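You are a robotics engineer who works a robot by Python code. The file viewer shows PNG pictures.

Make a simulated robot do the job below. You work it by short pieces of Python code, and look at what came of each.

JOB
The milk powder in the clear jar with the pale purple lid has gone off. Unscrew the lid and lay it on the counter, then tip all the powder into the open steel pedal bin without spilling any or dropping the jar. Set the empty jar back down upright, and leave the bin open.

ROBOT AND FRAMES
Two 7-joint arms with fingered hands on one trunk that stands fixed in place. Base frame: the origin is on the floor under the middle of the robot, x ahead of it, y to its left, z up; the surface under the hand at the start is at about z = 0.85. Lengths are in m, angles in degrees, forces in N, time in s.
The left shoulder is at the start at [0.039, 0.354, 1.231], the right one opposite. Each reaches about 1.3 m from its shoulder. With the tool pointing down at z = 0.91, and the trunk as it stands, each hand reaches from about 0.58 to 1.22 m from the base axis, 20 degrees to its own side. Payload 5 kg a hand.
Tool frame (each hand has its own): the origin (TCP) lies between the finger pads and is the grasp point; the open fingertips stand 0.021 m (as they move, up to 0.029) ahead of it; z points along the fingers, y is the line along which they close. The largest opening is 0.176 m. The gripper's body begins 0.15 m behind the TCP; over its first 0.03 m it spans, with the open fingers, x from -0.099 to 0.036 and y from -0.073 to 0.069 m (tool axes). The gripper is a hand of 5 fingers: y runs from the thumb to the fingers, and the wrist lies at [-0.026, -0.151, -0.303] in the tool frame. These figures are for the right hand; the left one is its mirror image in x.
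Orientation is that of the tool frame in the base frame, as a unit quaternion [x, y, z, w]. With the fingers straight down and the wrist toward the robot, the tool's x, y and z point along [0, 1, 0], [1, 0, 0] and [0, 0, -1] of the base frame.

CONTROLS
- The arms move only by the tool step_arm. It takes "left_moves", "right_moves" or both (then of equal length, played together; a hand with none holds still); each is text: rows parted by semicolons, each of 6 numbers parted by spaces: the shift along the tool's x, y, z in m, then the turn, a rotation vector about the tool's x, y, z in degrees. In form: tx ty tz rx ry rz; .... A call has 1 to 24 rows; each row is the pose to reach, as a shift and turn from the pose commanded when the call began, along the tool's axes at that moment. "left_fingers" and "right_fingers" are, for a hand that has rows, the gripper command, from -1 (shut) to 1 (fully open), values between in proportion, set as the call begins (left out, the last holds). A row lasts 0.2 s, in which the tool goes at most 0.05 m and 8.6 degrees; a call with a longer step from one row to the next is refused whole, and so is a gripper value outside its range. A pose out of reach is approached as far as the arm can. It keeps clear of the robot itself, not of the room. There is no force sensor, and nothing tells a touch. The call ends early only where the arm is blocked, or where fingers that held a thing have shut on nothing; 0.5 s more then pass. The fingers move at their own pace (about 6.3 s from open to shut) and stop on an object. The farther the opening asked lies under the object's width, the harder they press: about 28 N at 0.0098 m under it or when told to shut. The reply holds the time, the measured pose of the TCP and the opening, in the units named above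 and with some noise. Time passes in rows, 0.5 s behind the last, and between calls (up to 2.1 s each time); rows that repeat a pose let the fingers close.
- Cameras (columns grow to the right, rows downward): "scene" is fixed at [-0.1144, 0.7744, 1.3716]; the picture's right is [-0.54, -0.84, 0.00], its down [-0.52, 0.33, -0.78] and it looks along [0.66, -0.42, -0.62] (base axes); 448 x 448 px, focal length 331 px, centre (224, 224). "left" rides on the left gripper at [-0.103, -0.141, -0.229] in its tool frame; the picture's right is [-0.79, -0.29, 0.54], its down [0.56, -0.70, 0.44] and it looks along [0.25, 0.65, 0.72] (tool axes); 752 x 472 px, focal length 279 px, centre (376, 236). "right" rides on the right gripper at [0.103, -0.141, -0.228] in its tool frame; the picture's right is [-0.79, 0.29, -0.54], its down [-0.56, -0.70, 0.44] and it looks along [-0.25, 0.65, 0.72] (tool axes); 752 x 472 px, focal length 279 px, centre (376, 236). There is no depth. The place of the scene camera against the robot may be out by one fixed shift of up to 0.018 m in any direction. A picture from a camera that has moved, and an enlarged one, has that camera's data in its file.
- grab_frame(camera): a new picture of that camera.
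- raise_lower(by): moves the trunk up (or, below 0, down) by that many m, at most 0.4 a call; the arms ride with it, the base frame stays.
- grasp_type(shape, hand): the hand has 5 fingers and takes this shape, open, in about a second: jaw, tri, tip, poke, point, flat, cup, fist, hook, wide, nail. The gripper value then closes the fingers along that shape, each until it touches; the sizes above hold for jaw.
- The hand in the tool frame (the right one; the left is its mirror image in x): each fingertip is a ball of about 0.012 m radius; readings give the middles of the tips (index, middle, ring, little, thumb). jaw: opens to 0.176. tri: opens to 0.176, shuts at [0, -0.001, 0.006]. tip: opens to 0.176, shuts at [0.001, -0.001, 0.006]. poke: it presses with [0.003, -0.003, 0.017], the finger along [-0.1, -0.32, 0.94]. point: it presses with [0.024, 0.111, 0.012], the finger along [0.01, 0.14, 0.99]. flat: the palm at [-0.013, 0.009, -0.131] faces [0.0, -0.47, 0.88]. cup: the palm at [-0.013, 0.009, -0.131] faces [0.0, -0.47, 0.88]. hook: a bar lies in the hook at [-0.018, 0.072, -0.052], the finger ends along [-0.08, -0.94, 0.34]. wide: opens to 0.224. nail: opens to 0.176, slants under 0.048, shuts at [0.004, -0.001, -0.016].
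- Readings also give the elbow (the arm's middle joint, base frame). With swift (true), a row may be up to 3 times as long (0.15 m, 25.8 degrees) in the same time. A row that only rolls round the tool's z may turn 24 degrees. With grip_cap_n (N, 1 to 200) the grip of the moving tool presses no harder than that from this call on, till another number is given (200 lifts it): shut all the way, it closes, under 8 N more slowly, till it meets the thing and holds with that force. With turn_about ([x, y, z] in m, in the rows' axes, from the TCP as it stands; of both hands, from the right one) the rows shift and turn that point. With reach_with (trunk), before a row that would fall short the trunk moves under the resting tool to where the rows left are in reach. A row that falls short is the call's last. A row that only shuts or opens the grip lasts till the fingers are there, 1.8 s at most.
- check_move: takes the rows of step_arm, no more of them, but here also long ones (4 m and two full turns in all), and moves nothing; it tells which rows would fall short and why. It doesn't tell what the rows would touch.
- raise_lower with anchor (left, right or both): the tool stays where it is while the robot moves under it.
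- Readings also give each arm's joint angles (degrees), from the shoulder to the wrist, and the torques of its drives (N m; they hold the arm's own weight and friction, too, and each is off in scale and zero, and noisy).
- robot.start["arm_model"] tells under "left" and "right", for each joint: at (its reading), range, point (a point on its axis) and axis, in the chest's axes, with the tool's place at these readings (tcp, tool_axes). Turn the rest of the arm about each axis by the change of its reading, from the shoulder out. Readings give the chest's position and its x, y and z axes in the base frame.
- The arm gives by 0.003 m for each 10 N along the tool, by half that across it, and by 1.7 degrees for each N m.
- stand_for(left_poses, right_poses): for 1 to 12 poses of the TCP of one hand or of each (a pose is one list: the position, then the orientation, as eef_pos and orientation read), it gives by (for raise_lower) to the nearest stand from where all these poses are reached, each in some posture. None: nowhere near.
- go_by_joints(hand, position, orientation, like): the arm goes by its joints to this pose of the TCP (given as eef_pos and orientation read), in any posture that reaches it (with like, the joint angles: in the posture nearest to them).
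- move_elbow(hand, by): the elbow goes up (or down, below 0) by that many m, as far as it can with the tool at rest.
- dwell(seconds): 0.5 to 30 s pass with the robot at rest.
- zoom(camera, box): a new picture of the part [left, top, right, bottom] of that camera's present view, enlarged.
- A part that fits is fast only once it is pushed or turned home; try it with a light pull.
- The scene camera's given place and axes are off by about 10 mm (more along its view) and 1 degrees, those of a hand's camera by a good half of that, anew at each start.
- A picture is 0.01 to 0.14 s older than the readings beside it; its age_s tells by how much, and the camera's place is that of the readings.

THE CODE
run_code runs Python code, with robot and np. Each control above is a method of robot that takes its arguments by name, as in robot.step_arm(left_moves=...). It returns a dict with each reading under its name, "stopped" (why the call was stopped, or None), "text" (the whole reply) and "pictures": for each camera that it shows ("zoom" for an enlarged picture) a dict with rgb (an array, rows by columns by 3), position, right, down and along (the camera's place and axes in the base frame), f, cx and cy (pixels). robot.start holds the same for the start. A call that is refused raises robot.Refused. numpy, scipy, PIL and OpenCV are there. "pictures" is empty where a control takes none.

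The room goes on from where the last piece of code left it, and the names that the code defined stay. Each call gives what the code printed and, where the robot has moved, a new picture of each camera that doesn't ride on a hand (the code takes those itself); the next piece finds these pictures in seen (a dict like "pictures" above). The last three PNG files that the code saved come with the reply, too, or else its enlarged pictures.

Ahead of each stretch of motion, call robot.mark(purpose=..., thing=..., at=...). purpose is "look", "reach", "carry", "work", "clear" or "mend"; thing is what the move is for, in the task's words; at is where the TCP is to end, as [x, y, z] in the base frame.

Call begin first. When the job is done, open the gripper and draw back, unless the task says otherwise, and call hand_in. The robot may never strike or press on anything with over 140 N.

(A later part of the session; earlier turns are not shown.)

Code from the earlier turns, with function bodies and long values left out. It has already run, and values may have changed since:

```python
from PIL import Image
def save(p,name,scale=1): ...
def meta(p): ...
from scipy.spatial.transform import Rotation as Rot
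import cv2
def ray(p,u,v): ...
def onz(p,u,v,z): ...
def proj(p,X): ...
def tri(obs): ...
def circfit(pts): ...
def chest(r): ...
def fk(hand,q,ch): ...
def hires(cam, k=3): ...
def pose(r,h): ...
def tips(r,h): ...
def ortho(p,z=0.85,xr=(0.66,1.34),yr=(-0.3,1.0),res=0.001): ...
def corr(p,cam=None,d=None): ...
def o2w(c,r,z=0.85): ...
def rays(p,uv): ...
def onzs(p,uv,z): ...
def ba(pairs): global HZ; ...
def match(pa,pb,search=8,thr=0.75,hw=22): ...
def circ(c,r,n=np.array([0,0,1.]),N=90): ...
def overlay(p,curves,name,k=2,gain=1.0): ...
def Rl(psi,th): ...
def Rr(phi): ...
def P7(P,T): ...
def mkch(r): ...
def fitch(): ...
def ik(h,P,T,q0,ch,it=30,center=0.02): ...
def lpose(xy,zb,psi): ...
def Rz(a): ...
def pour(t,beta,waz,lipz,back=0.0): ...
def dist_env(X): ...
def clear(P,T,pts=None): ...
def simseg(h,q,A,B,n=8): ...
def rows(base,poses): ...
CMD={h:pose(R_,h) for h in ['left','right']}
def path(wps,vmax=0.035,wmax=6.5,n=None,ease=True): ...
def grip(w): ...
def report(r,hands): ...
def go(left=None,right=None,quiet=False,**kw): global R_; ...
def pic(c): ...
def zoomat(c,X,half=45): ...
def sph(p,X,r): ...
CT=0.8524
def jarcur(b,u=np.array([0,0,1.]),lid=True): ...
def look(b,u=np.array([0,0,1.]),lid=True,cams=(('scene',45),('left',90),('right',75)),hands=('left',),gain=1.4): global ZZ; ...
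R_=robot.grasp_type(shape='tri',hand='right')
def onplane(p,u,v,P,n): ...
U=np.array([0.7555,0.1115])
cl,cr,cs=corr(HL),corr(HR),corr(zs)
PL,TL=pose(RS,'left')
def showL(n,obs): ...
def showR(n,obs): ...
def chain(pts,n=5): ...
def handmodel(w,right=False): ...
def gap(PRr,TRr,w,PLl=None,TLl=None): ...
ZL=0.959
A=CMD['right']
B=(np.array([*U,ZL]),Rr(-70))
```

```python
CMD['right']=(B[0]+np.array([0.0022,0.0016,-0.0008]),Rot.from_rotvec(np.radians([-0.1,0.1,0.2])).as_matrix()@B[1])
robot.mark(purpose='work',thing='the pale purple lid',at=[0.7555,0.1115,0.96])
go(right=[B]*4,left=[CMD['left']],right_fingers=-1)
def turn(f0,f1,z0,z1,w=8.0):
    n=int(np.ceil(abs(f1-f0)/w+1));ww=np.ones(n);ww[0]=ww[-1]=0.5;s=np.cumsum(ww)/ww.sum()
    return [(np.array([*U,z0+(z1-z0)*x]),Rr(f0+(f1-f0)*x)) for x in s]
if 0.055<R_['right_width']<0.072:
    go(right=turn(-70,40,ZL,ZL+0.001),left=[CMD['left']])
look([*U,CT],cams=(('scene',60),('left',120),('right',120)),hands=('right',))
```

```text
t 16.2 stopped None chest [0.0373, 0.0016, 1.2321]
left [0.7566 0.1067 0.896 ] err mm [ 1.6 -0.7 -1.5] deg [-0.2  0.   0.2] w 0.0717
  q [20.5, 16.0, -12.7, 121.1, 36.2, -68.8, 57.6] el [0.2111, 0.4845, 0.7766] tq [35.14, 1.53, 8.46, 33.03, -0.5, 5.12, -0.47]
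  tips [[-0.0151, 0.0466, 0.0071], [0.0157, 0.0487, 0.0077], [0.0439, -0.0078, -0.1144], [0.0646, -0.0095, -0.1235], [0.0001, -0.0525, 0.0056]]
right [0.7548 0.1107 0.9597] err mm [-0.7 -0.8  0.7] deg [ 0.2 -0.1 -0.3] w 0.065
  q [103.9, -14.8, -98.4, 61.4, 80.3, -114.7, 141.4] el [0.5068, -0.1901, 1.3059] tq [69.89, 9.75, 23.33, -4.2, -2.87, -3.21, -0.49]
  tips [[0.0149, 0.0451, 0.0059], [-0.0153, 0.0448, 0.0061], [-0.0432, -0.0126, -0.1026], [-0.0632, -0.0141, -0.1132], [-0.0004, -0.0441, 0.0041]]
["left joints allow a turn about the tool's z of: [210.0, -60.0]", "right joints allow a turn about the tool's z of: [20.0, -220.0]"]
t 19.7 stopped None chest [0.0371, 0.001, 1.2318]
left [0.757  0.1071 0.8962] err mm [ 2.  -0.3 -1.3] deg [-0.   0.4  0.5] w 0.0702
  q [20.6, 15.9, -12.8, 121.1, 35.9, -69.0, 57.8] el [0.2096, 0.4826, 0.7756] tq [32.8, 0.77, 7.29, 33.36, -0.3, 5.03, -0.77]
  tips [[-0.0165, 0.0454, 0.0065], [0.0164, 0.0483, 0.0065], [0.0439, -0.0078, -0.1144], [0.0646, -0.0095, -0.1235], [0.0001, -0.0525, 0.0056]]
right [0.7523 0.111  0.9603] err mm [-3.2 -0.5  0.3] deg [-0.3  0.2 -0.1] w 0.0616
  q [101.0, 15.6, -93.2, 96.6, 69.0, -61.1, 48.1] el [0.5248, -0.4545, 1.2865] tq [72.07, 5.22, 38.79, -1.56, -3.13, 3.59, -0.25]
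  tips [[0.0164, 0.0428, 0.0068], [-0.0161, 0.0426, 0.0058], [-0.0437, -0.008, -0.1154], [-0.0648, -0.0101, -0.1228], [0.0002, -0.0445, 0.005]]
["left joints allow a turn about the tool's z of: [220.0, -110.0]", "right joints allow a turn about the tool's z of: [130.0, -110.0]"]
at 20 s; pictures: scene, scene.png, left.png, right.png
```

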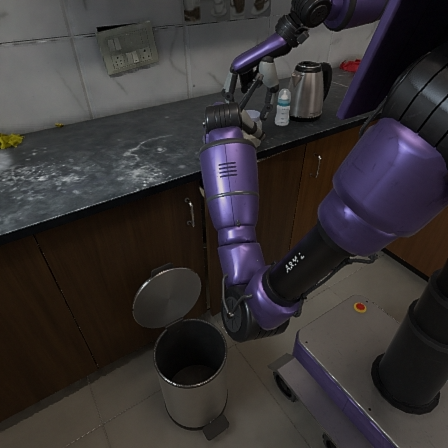

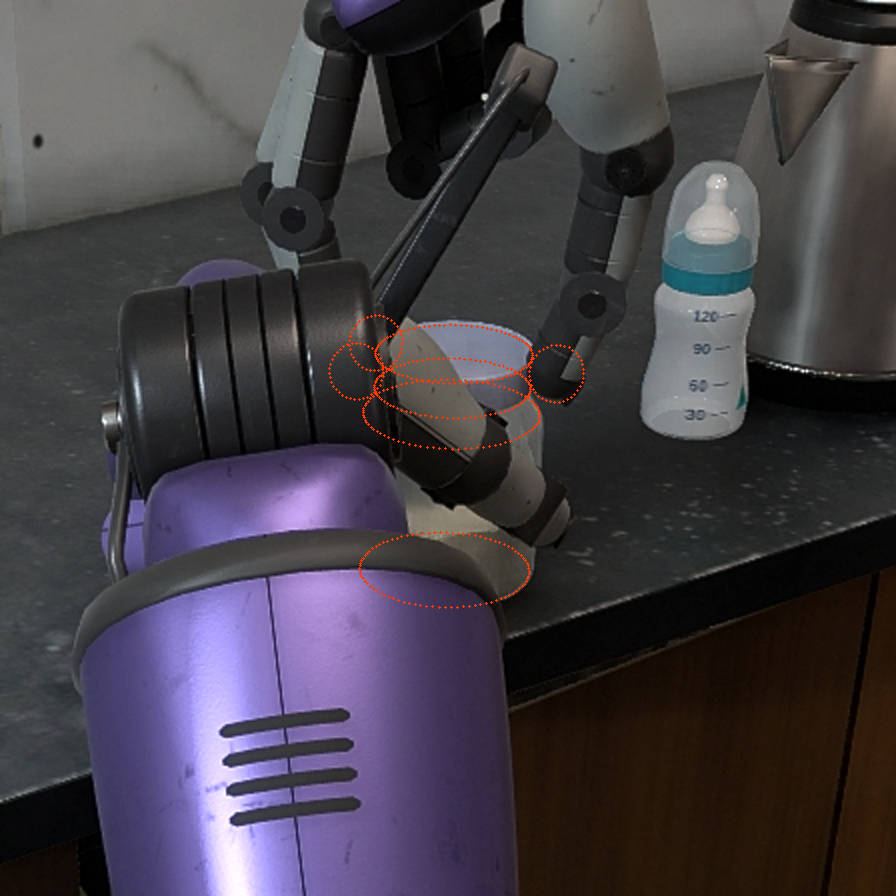

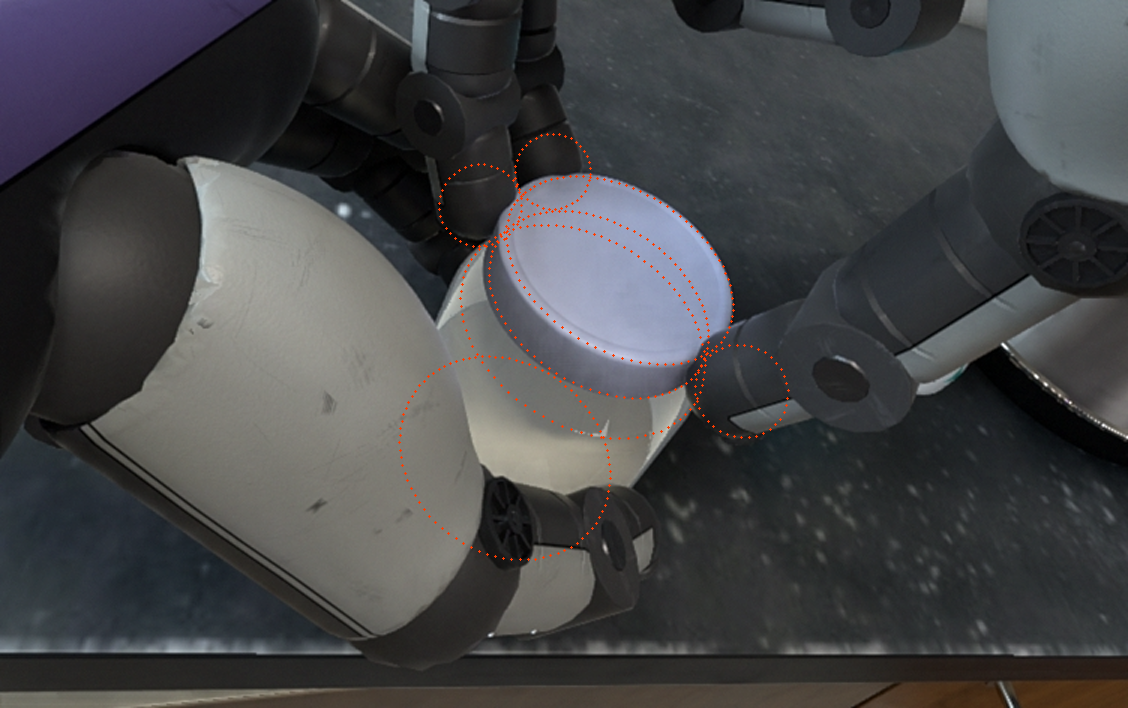

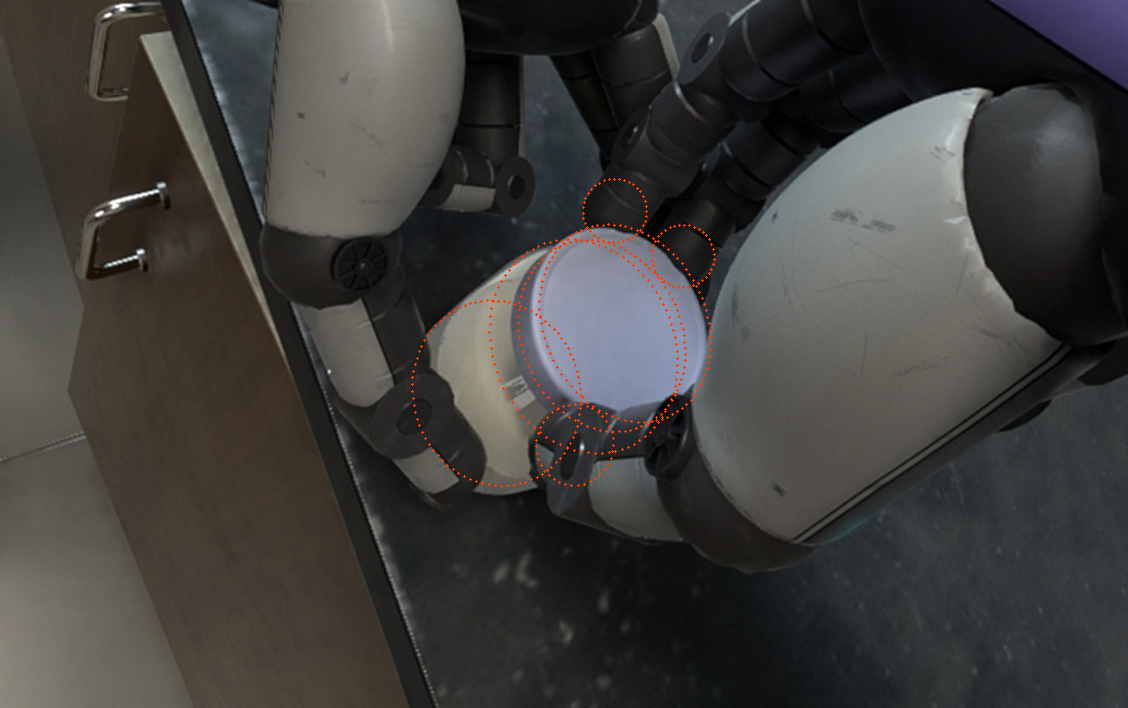

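```python
def lidshot():
    z=zoomat('left',[*U,0.945],50)
    acc=[np.asarray(z['rgb']).astype(float)]
    return z
def lidortho(z,zz=0.96):
    g=cv2.cvtColor(ortho(corr(z),zz,(U[0]-.04,U[0]+.04),(U[1]-.04,U[1]+.04),0.0002),cv2.COLOR_RGB2GRAY).astype(np.float32)
    return np.clip(128+30*(cv2.GaussianBlur(g,(0,0),1.5)-cv2.GaussianBlur(g,(0,0),10)),0,255).astype(np.uint8)
LS=[lidshot()]
def regrip(f1,f0,z1,z0):
    go(right=[CMD['right']]*2,right_fingers=grip(0.079),quiet=True);print('open',R_['right_width'],R_['time'])
    assert R_['right_width']>0.072
    n=9;ww=np.array([min(1,(i+1)/2.5,(n-i)/2.5) for i in range(n)]);s=np.cumsum(ww)/ww.sum()
    ps=turn(f1,f0,z1,z0,8.4);ps=[(P+np.array([0,0,0.007*min(1,(i+1)/1.5,(len(ps)-1-i)/3)]),T) for i,(P,T) in enumerate(ps)]
    go(right=ps)
    go(right=[CMD['right']]*3,right_fingers=-1,quiet=True);print('shut',R_['right_width'],R_['time'])
regrip(40,-72,ZL+0.001,ZL+0.001)
assert 0.055<R_['right_width']<0.07
go(right=turn(-72,46,ZL+0.001,ZL+0.002),left=[CMD['left']])
LS.append(lidshot())
Image.fromarray(np.hstack([lidortho(z) for z in LS])).save('a.png')
Image.fromarray(np.hstack([np.asarray(z['rgb']).astype(np.uint8) for z in LS])).save('b.png')
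look([*U,CT],cams=(('right',100),),hands=('right',))
```

```text
open 0.0811 21.4
t 24.9 stopped None chest [0.037, 0.0008, 1.2316]
right [0.7564 0.1124 0.9616] err mm [0.9 0.9 1.6] deg [ 0.5 -0.  -0.5] w 0.0791
  q [102.9, -15.3, -96.8, 59.7, 79.3, -116.3, 142.2] el [0.5096, -0.188, 1.2942] tq [69.82, 8.4, 21.88, -5.04, -2.53, -3.39, -0.19]
  tips [[0.0151, 0.052, 0.0064], [-0.015, 0.0525, 0.0074], [-0.0447, -0.0118, -0.0962], [-0.0633, -0.0137, -0.1076], [-0.0016, -0.0537, 0.005]]
["right joints allow a turn about the tool's z of: [20.0, -220.0]"]
shut 0.0597 26.8
t 30.6 stopped None chest [0.0368, 0.0008, 1.2321]
left [0.7571 0.1077 0.8965] err mm [ 2.1  0.3 -1. ] deg [-0.2  0.2  0.7] w 0.0704
  q [20.4, 15.9, -12.7, 121.2, 35.7, -68.8, 57.9] el [0.2079, 0.4819, 0.7774] tq [35.97, 0.85, 8.24, 33.64, -0.08, 5.36, -0.55]
  tips [[-0.0154, 0.0454, 0.0071], [0.0154, 0.0483, 0.0059], [0.0439, -0.0078, -0.1144], [0.0646, -0.0095, -0.1235], [0.0001, -0.0525, 0.0056]]
right [0.7534 0.1112 0.9616] err mm [-2.1 -0.3  0.6] deg [-0.   0.3 -0.5] w 0.06
  q [101.5, 16.4, -93.8, 95.5, 73.0, -57.6, 40.6] el [0.5261, -0.4604, 1.292] tq [71.24, 7.34, 38.3, -6.85, -2.93, 4.16, -0.19]
  tips [[0.0151, 0.0411, 0.0076], [-0.0161, 0.0418, 0.0074], [-0.0445, -0.0079, -0.115], [-0.0652, -0.0095, -0.1235], [-0.0003, -0.0466, 0.005]]
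["left joints allow a turn about the tool's z of: [220.0, -110.0]", "right joints allow a turn about the tool's z of: [130.0, -110.0]"]
at 31 s; pictures: scene, a.png, b.png, right.png
```

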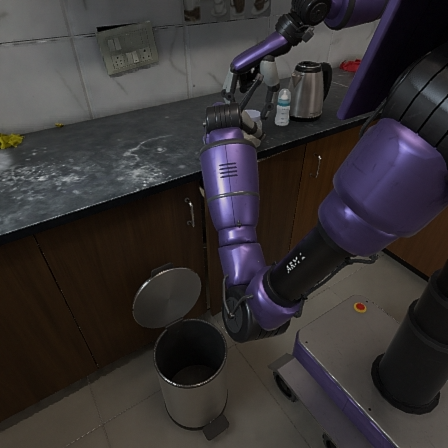

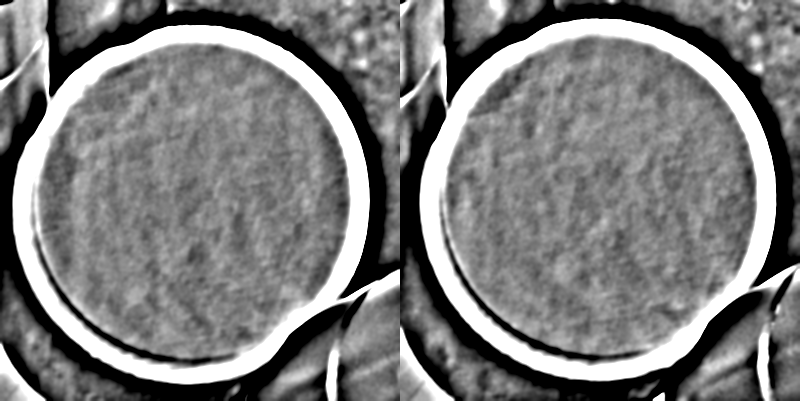

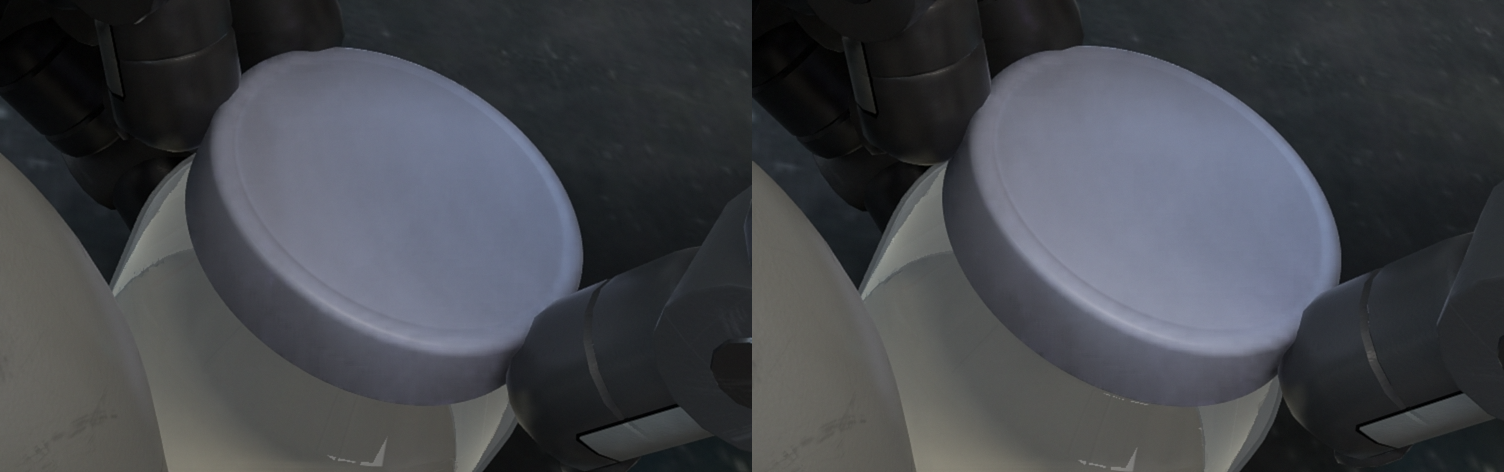

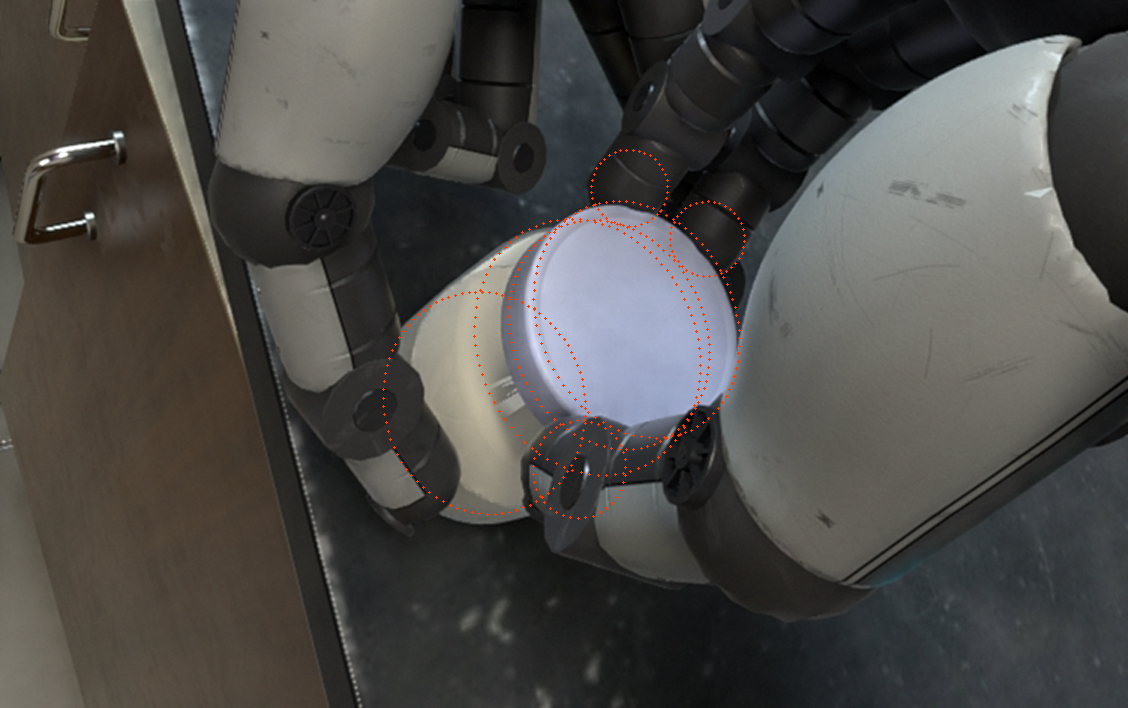

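```python
regrip(46,-72,ZL+0.002,ZL+0.0015)
assert 0.055<R_['right_width']<0.07
go(right=turn(-72,46,ZL+0.0015,ZL+0.003),left=[CMD['left']])
LS.append(lidshot())
go(right=[(np.array([*U,ZL+0.003+d]),Rr(46)) for d in (0.002,0.004)],left=[CMD['left']])
LS.append(lidshot())
Image.fromarray(np.vstack([np.hstack([np.asarray(z['rgb']).astype(np.uint8) for z in LS[i:i+2]]) for i in (0,2)])).save('b.png')
print([(round(z['cx'],1),round(z['cy'],1)) for z in LS])
```

```text
open 0.0799 32.3
t 36.0 stopped None chest [0.0382, 0.0001, 1.2304]
right [0.7555 0.1108 0.9603] err mm [ 0.  -0.7 -0.2] deg [ 0.  -0.1 -0.5] w 0.0794
  q [102.7, -15.5, -96.7, 59.6, 79.0, -116.8, 142.3] el [0.5058, -0.1843, 1.295] tq [70.28, 9.2, 22.03, -5.11, -2.6, -3.33, -0.31]
  tips [[0.0148, 0.0518, 0.0078], [-0.0151, 0.0521, 0.0062], [-0.0444, -0.012, -0.0965], [-0.0633, -0.0151, -0.1079], [-0.0003, -0.0536, 0.0053]]
["right joints allow a turn about the tool's z of: [20.0, -220.0]"]
shut 0.0615 37.9
t 41.6 stopped None chest [0.0362, -0.0003, 1.2337]
left [0.7574 0.1085 0.8971] err mm [ 2.4  1.1 -0.4] deg [-0.2  0.2  0.7] w 0.0703
  q [20.1, 15.9, -12.6, 121.2, 35.7, -68.5, 57.8] el [0.2046, 0.4844, 0.7776] tq [33.13, 1.21, 7.78, 32.92, -0.37, 5.18, -0.69]
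  tips [[-0.0152, 0.0455, 0.007], [0.0159, 0.0486, 0.0054], [0.0439, -0.0078, -0.1144], [0.0646, -0.0095, -0.1235], [0.0001, -0.0525, 0.0056]]
right [0.7536 0.1112 0.9608] err mm [-1.9 -0.3 -1.2] deg [-0.1 -0.2 -0.3] w 0.061
  q [100.8, 16.5, -93.4, 95.8, 72.0, -57.7, 40.5] el [0.5256, -0.46, 1.2863] tq [73.84, 3.32, 41.55, -2.17, -2.39, 4.93, -0.72]
  tips [[0.0159, 0.0425, 0.0065], [-0.0162, 0.0416, 0.0076], [-0.0446, -0.0078, -0.1147], [-0.0653, -0.0091, -0.1243], [-0.0001, -0.0465, 0.0049]]
["left joints allow a turn about the tool's z of: [220.0, -110.0]", "right joints allow a turn about the tool's z of: [130.0, -110.0]"]
t 42.4 stopped None chest [0.0362, -0.0003, 1.2338]
left [0.7568 0.1078 0.8984] err mm [1.8 0.4 0.9] deg [-0.3 -0.1  0.6] w 0.0704
  q [20.3, 15.9, -12.6, 121.3, 35.9, -68.6, 57.8] el [0.2072, 0.4823, 0.7791] tq [31.66, 4.18, 7.75, 30.5, -0.57, 3.93, -1.14]
  tips [[-0.0152, 0.0455, 0.007], [0.0159, 0.0486, 0.0054], [0.0439, -0.0078, -0.1144], [0.0646, -0.0095, -0.1235], [0.0001, -0.0525, 0.0056]]
right [0.7536 0.1118 0.9638] err mm [-1.9  0.3 -2.2] deg [ 0.1 -0.  -0.5] w 0.0609
  q [100.9, 16.5, -93.2, 95.8, 72.2, -57.9, 40.7] el [0.5256, -0.46, 1.2863] tq [77.24, 5.29, 44.04, -1.91, -2.9, 5.22, -0.47]
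  tips [[0.0159, 0.0425, 0.0065], [-0.0162, 0.0416, 0.0076], [-0.0446, -0.0078, -0.1147], [-0.0653, -0.0091, -0.1243], [-0.0001, -0.0465, 0.0049]]
["left joints allow a turn about the tool's z of: [220.0, -110.0]", "right joints allow a turn about the tool's z of: [130.0, -110.0]"]
[(282.0, 66.8), (279.2, 70.8), (274.5, 66.1), (288.7, 56.6)]
at 42 s; pictures: scene, b.png
```

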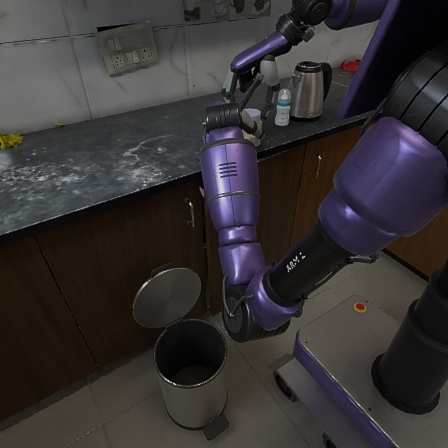

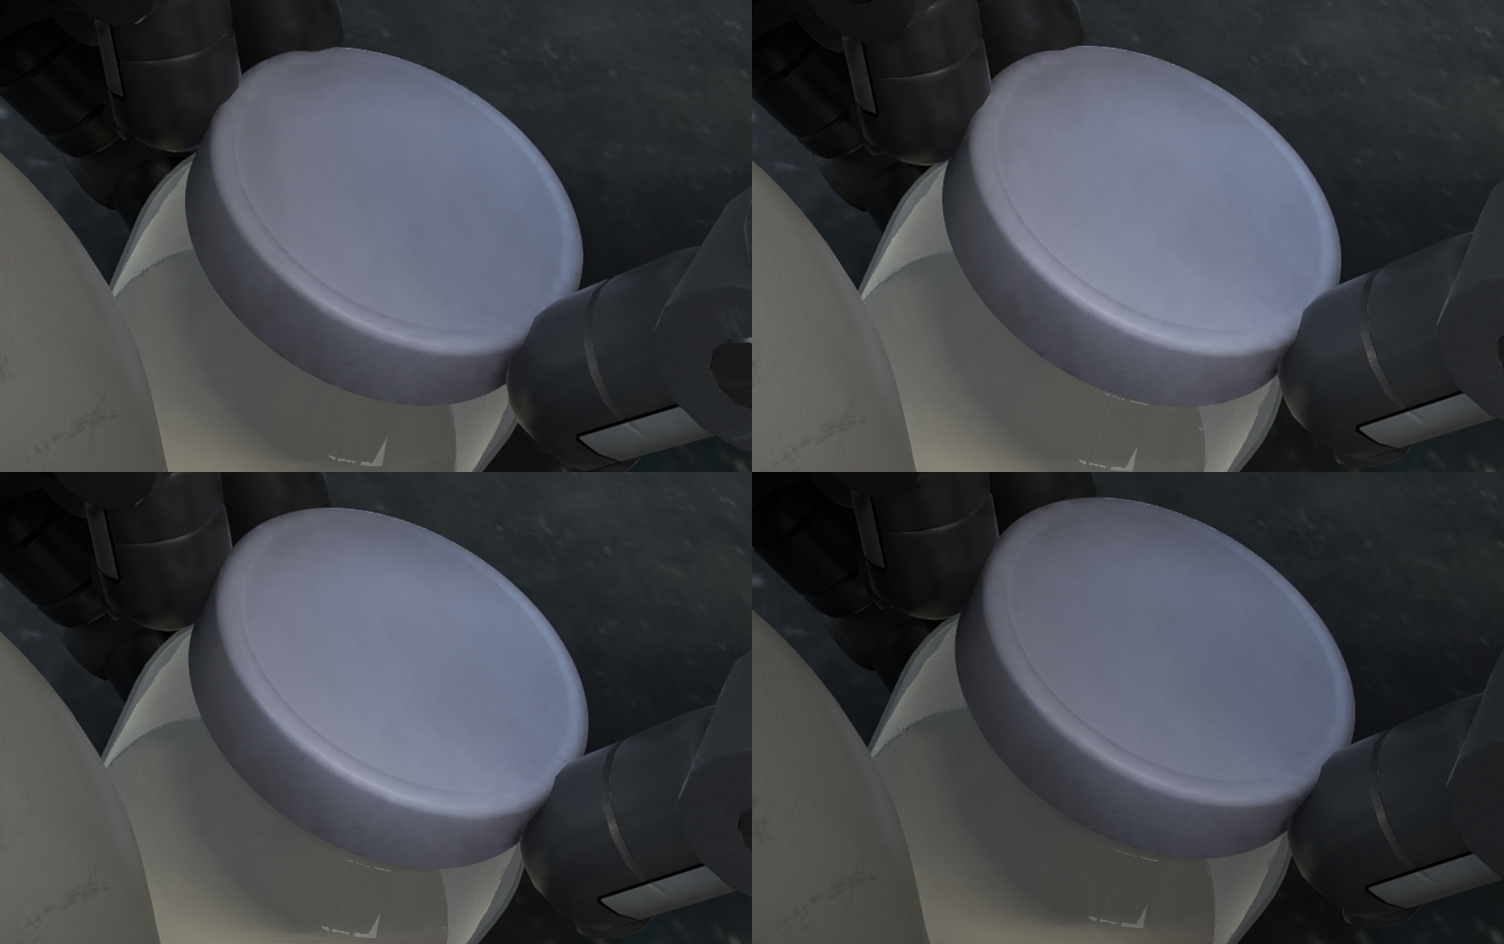

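```python
def regrip(f1,f0,z1,z0):
    go(right=[(np.array([*U,z1]),Rr(f1))]*3,right_fingers=grip(0.079),quiet=True);print('open',R_['right_width'],R_['time'])
    assert R_['right_width']>0.070
    ps=turn(f1,f0,z1,z0,8.4);ps=[(P+np.array([0,0,0.006*min(1,(i+1)/1.5,(len(ps)-1-i)/3)]),T) for i,(P,T) in enumerate(ps)]
    go(right=ps,quiet=True)
    go(right=[CMD['right']]*2,right_fingers=-1,quiet=True);print('shut',R_['right_width'],R_['time'])
def aligned(z,ref):
    M=np.array([[1,0,ref['cx']-z['cx']],[0,1,ref['cy']-z['cy']+20]],float)
    return np.clip(cv2.warpAffine(np.asarray(z['rgb']).astype(np.uint8),M,(752,472))*1.4,0,255).astype(np.uint8)
regrip(46,-72,ZL+0.004,ZL+0.0035)
assert 0.055<R_['right_width']<0.07
go(right=turn(-72,48,ZL+0.0035,ZL+0.0055)+[(np.array([*U,ZL+0.0055+d]),Rr(48)) for d in (0.002,0.004)],left=[CMD['left']])
LS.append(lidshot())
Image.fromarray(np.hstack([aligned(z,LS[0]) for z in LS[-2:]])).save('b.png')
```

```text
open 0.0777 43.5
shut 0.0622 49.1
t 53.1 stopped None chest [0.0362, 0.0011, 1.2308]
left [0.7571 0.1073 0.8978] err mm [ 2.1 -0.1  0.3] deg [-0.2  0.1  0.4] w 0.0686
  q [20.7, 16.0, -12.7, 121.4, 36.0, -69.0, 57.9] el [0.2079, 0.4815, 0.777] tq [32.33, 3.77, 8.54, 30.12, -0.54, 4.27, -1.0]
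  tips [[-0.0158, 0.045, 0.0071], [0.0151, 0.0474, 0.0061], [0.0439, -0.0078, -0.1144], [0.0646, -0.0095, -0.1235], [-0.0011, -0.0521, 0.0055]]
right [0.755  0.1113 0.9668] err mm [-0.5 -0.2 -1.7] deg [-0.  -0.1 -0.3] w 0.0615
  q [101.8, 16.7, -93.4, 95.4, 74.4, -56.9, 37.6] el [0.5265, -0.4628, 1.2891] tq [75.52, 7.44, 43.41, -4.36, -2.94, 5.25, 0.03]
  tips [[0.0149, 0.0422, 0.0067], [-0.0162, 0.0418, 0.0058], [-0.0439, -0.0069, -0.1152], [-0.0648, -0.0089, -0.1241], [0.0003, -0.0463, 0.0047]]
["left joints allow a turn about the tool's z of: [220.0, -110.0]", "right joints allow a turn about the tool's z of: [140.0, -100.0]"]
at 53 s; pictures: scene, b.png
```

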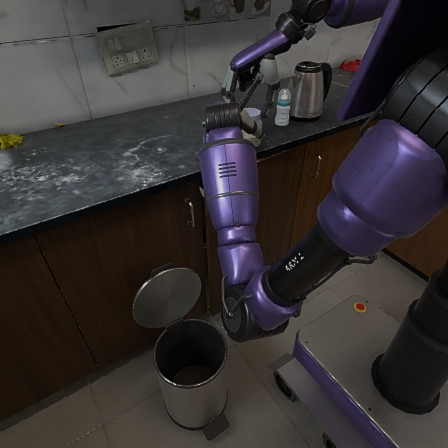

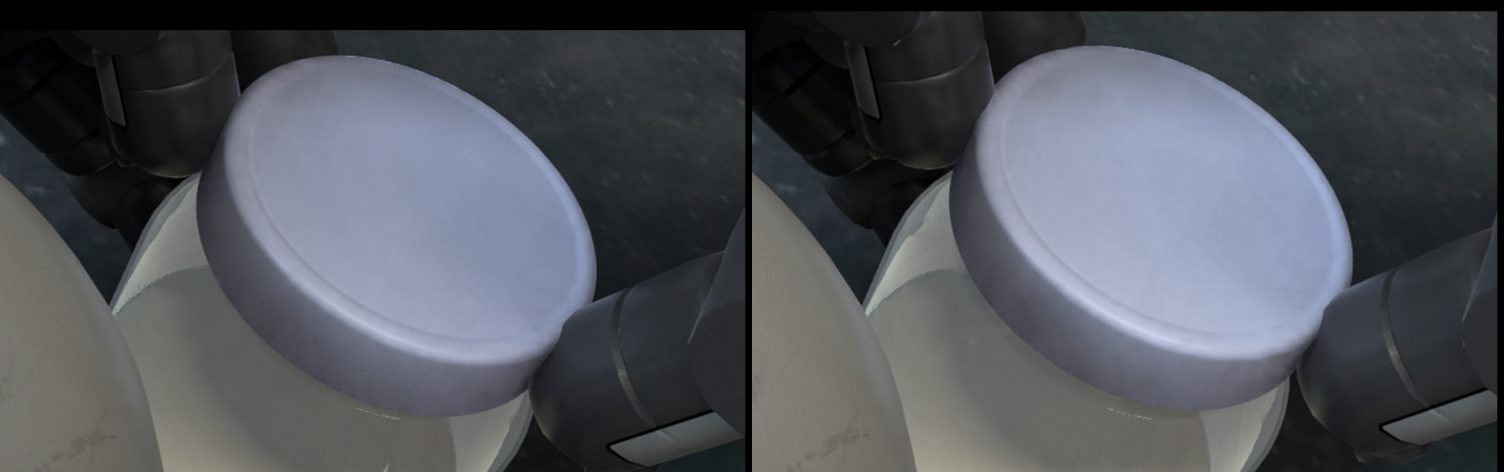

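```python
regrip(48,-72,ZL+0.0055,ZL+0.005)
assert 0.055<R_['right_width']<0.07
go(right=turn(-72,48,ZL+0.005,ZL+0.007)+[(np.array([*U,ZL+0.007+d]),Rr(48)) for d in (0.002,0.004)],left=[CMD['left']])
LS.append(lidshot())
Image.fromarray(np.hstack([aligned(z,LS[0]) for z in LS[-2:]])).save('b.png')
```

```text
open 0.0779 54.3
shut 0.062 59.8
t 63.9 stopped None chest [0.0367, -0.0006, 1.232]
left [0.7563 0.1028 0.895 ] err mm [ 1.3 -4.6 -2.5] deg [ 0.2 -0.   2.1] w 0.0474
  q [19.9, 15.1, -13.3, 122.2, 32.8, -69.1, 59.2] el [0.2014, 0.4751, 0.7733] tq [37.58, 5.77, 13.59, 35.04, -1.75, 6.4, -0.62]
  tips [[-0.0139, 0.0276, 0.0055], [0.0156, 0.0337, 0.0069], [0.0435, -0.0076, -0.1145], [0.0657, -0.0099, -0.124], [-0.0071, -0.038, 0.0057]]
right [0.7571 0.1137 0.9718] err mm [1.6 2.2 1.8] deg [ 1.1 -0.7 -2. ] w 0.0621
  q [102.1, 16.8, -93.6, 96.1, 72.8, -56.5, 40.7] el [0.5248, -0.4643, 1.2929] tq [67.02, 8.49, 33.2, -2.56, -1.5, 1.08, -1.56]
  tips [[0.0135, 0.0465, 0.0072], [-0.0171, 0.041, 0.0075], [-0.0434, -0.0086, -0.1146], [-0.0651, -0.0087, -0.1242], [0.0179, -0.0415, 0.004]]
["left joints allow a turn about the tool's z of: [220.0, -110.0]", "right joints allow a turn about the tool's z of: [140.0, -100.0]"]
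at 64 s; pictures: scene, b.png
```

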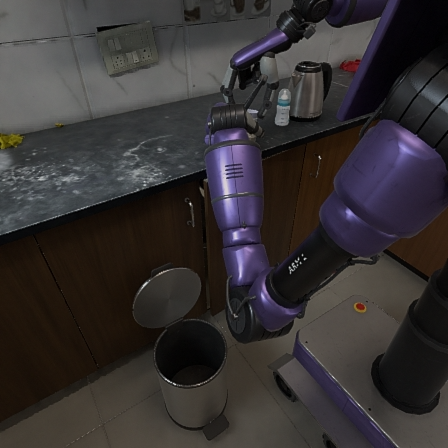

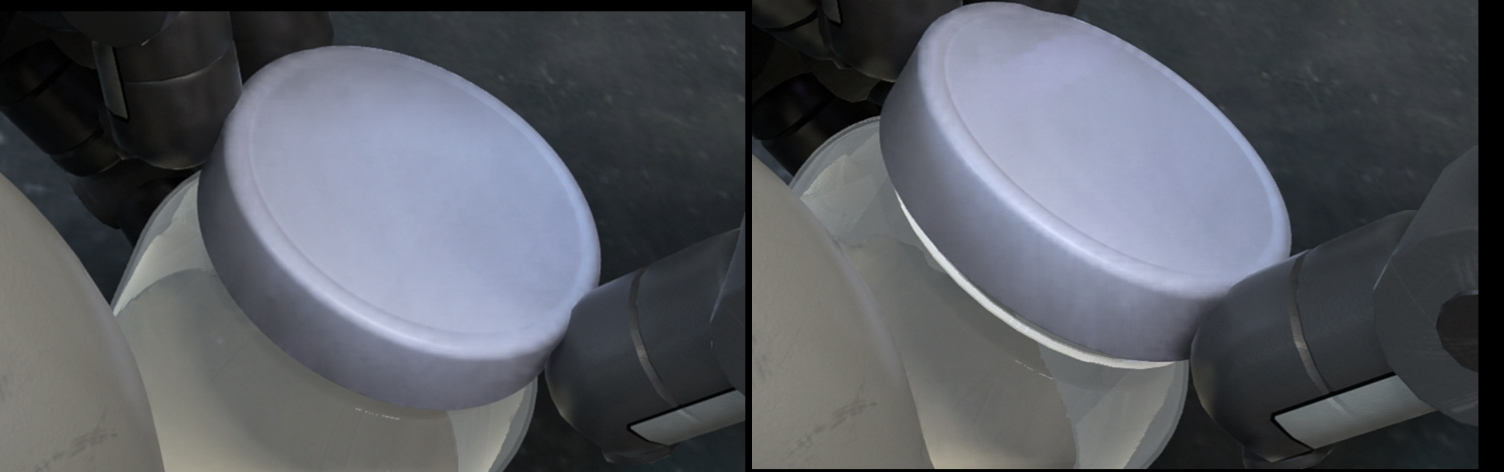

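```python
look([*U,CT],cams=(('scene',40),('left',130),('right',130)),hands=('right','left'),gain=1.6)
```

```text
at 64 s; pictures: scene.png, left.png, right.png
```

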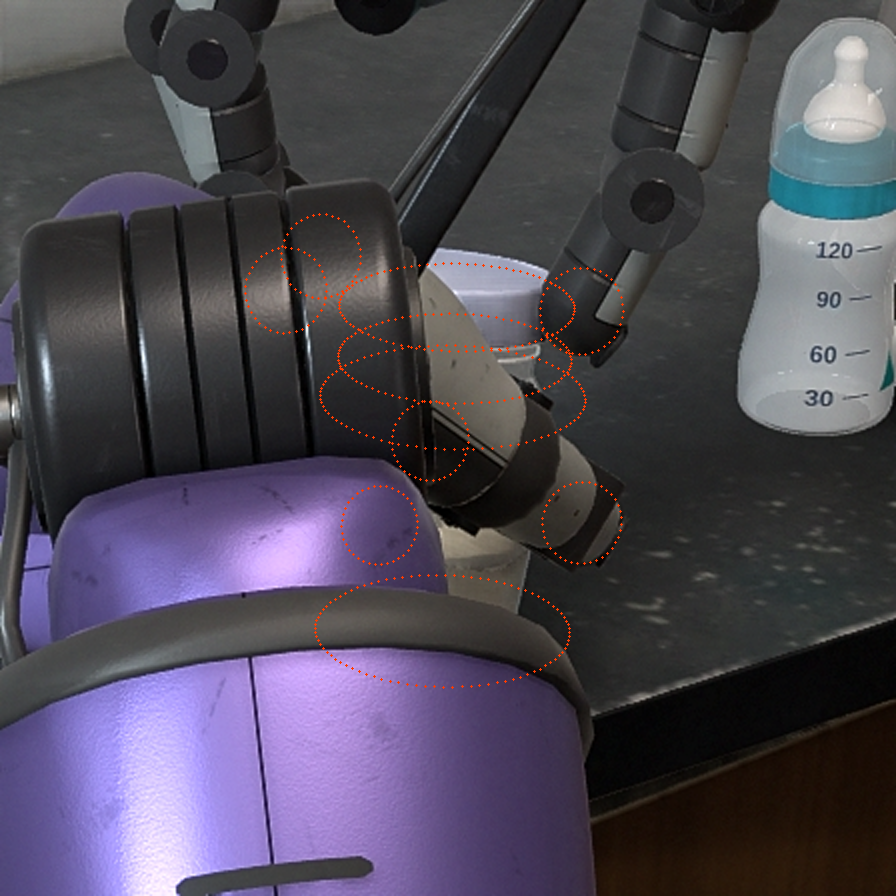

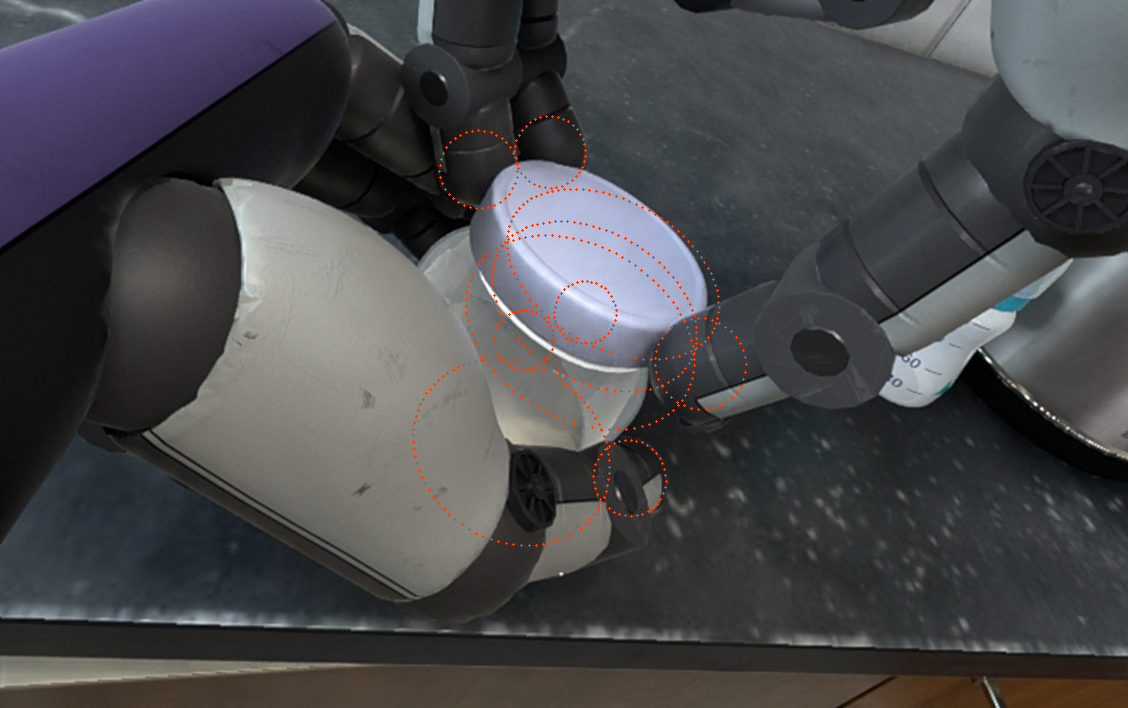

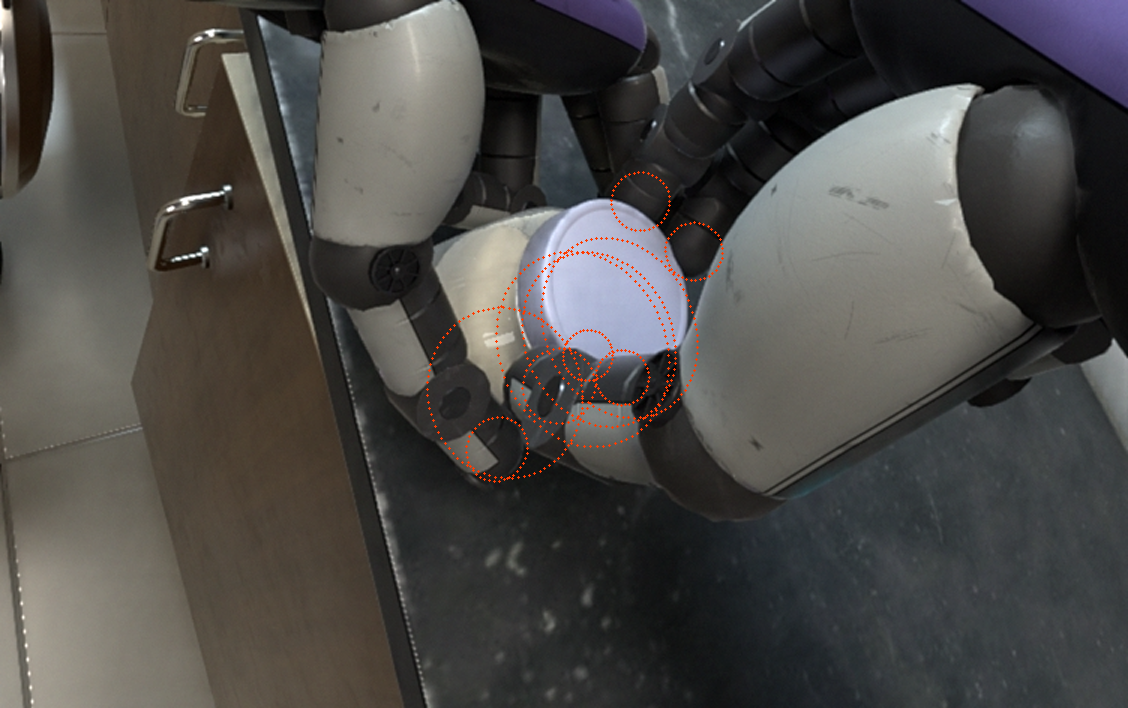

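```python
ZA={}
for c,hf in [('scene',25),('left',75),('right',70)]:
    ZA[c]=zoomat(c,[0.752,0.128,0.935],hf);overlay(ZA[c],[],c+'.png',2,1.7)
```

```text
at 64 s; pictures: scene.png, left.png, right.png
```

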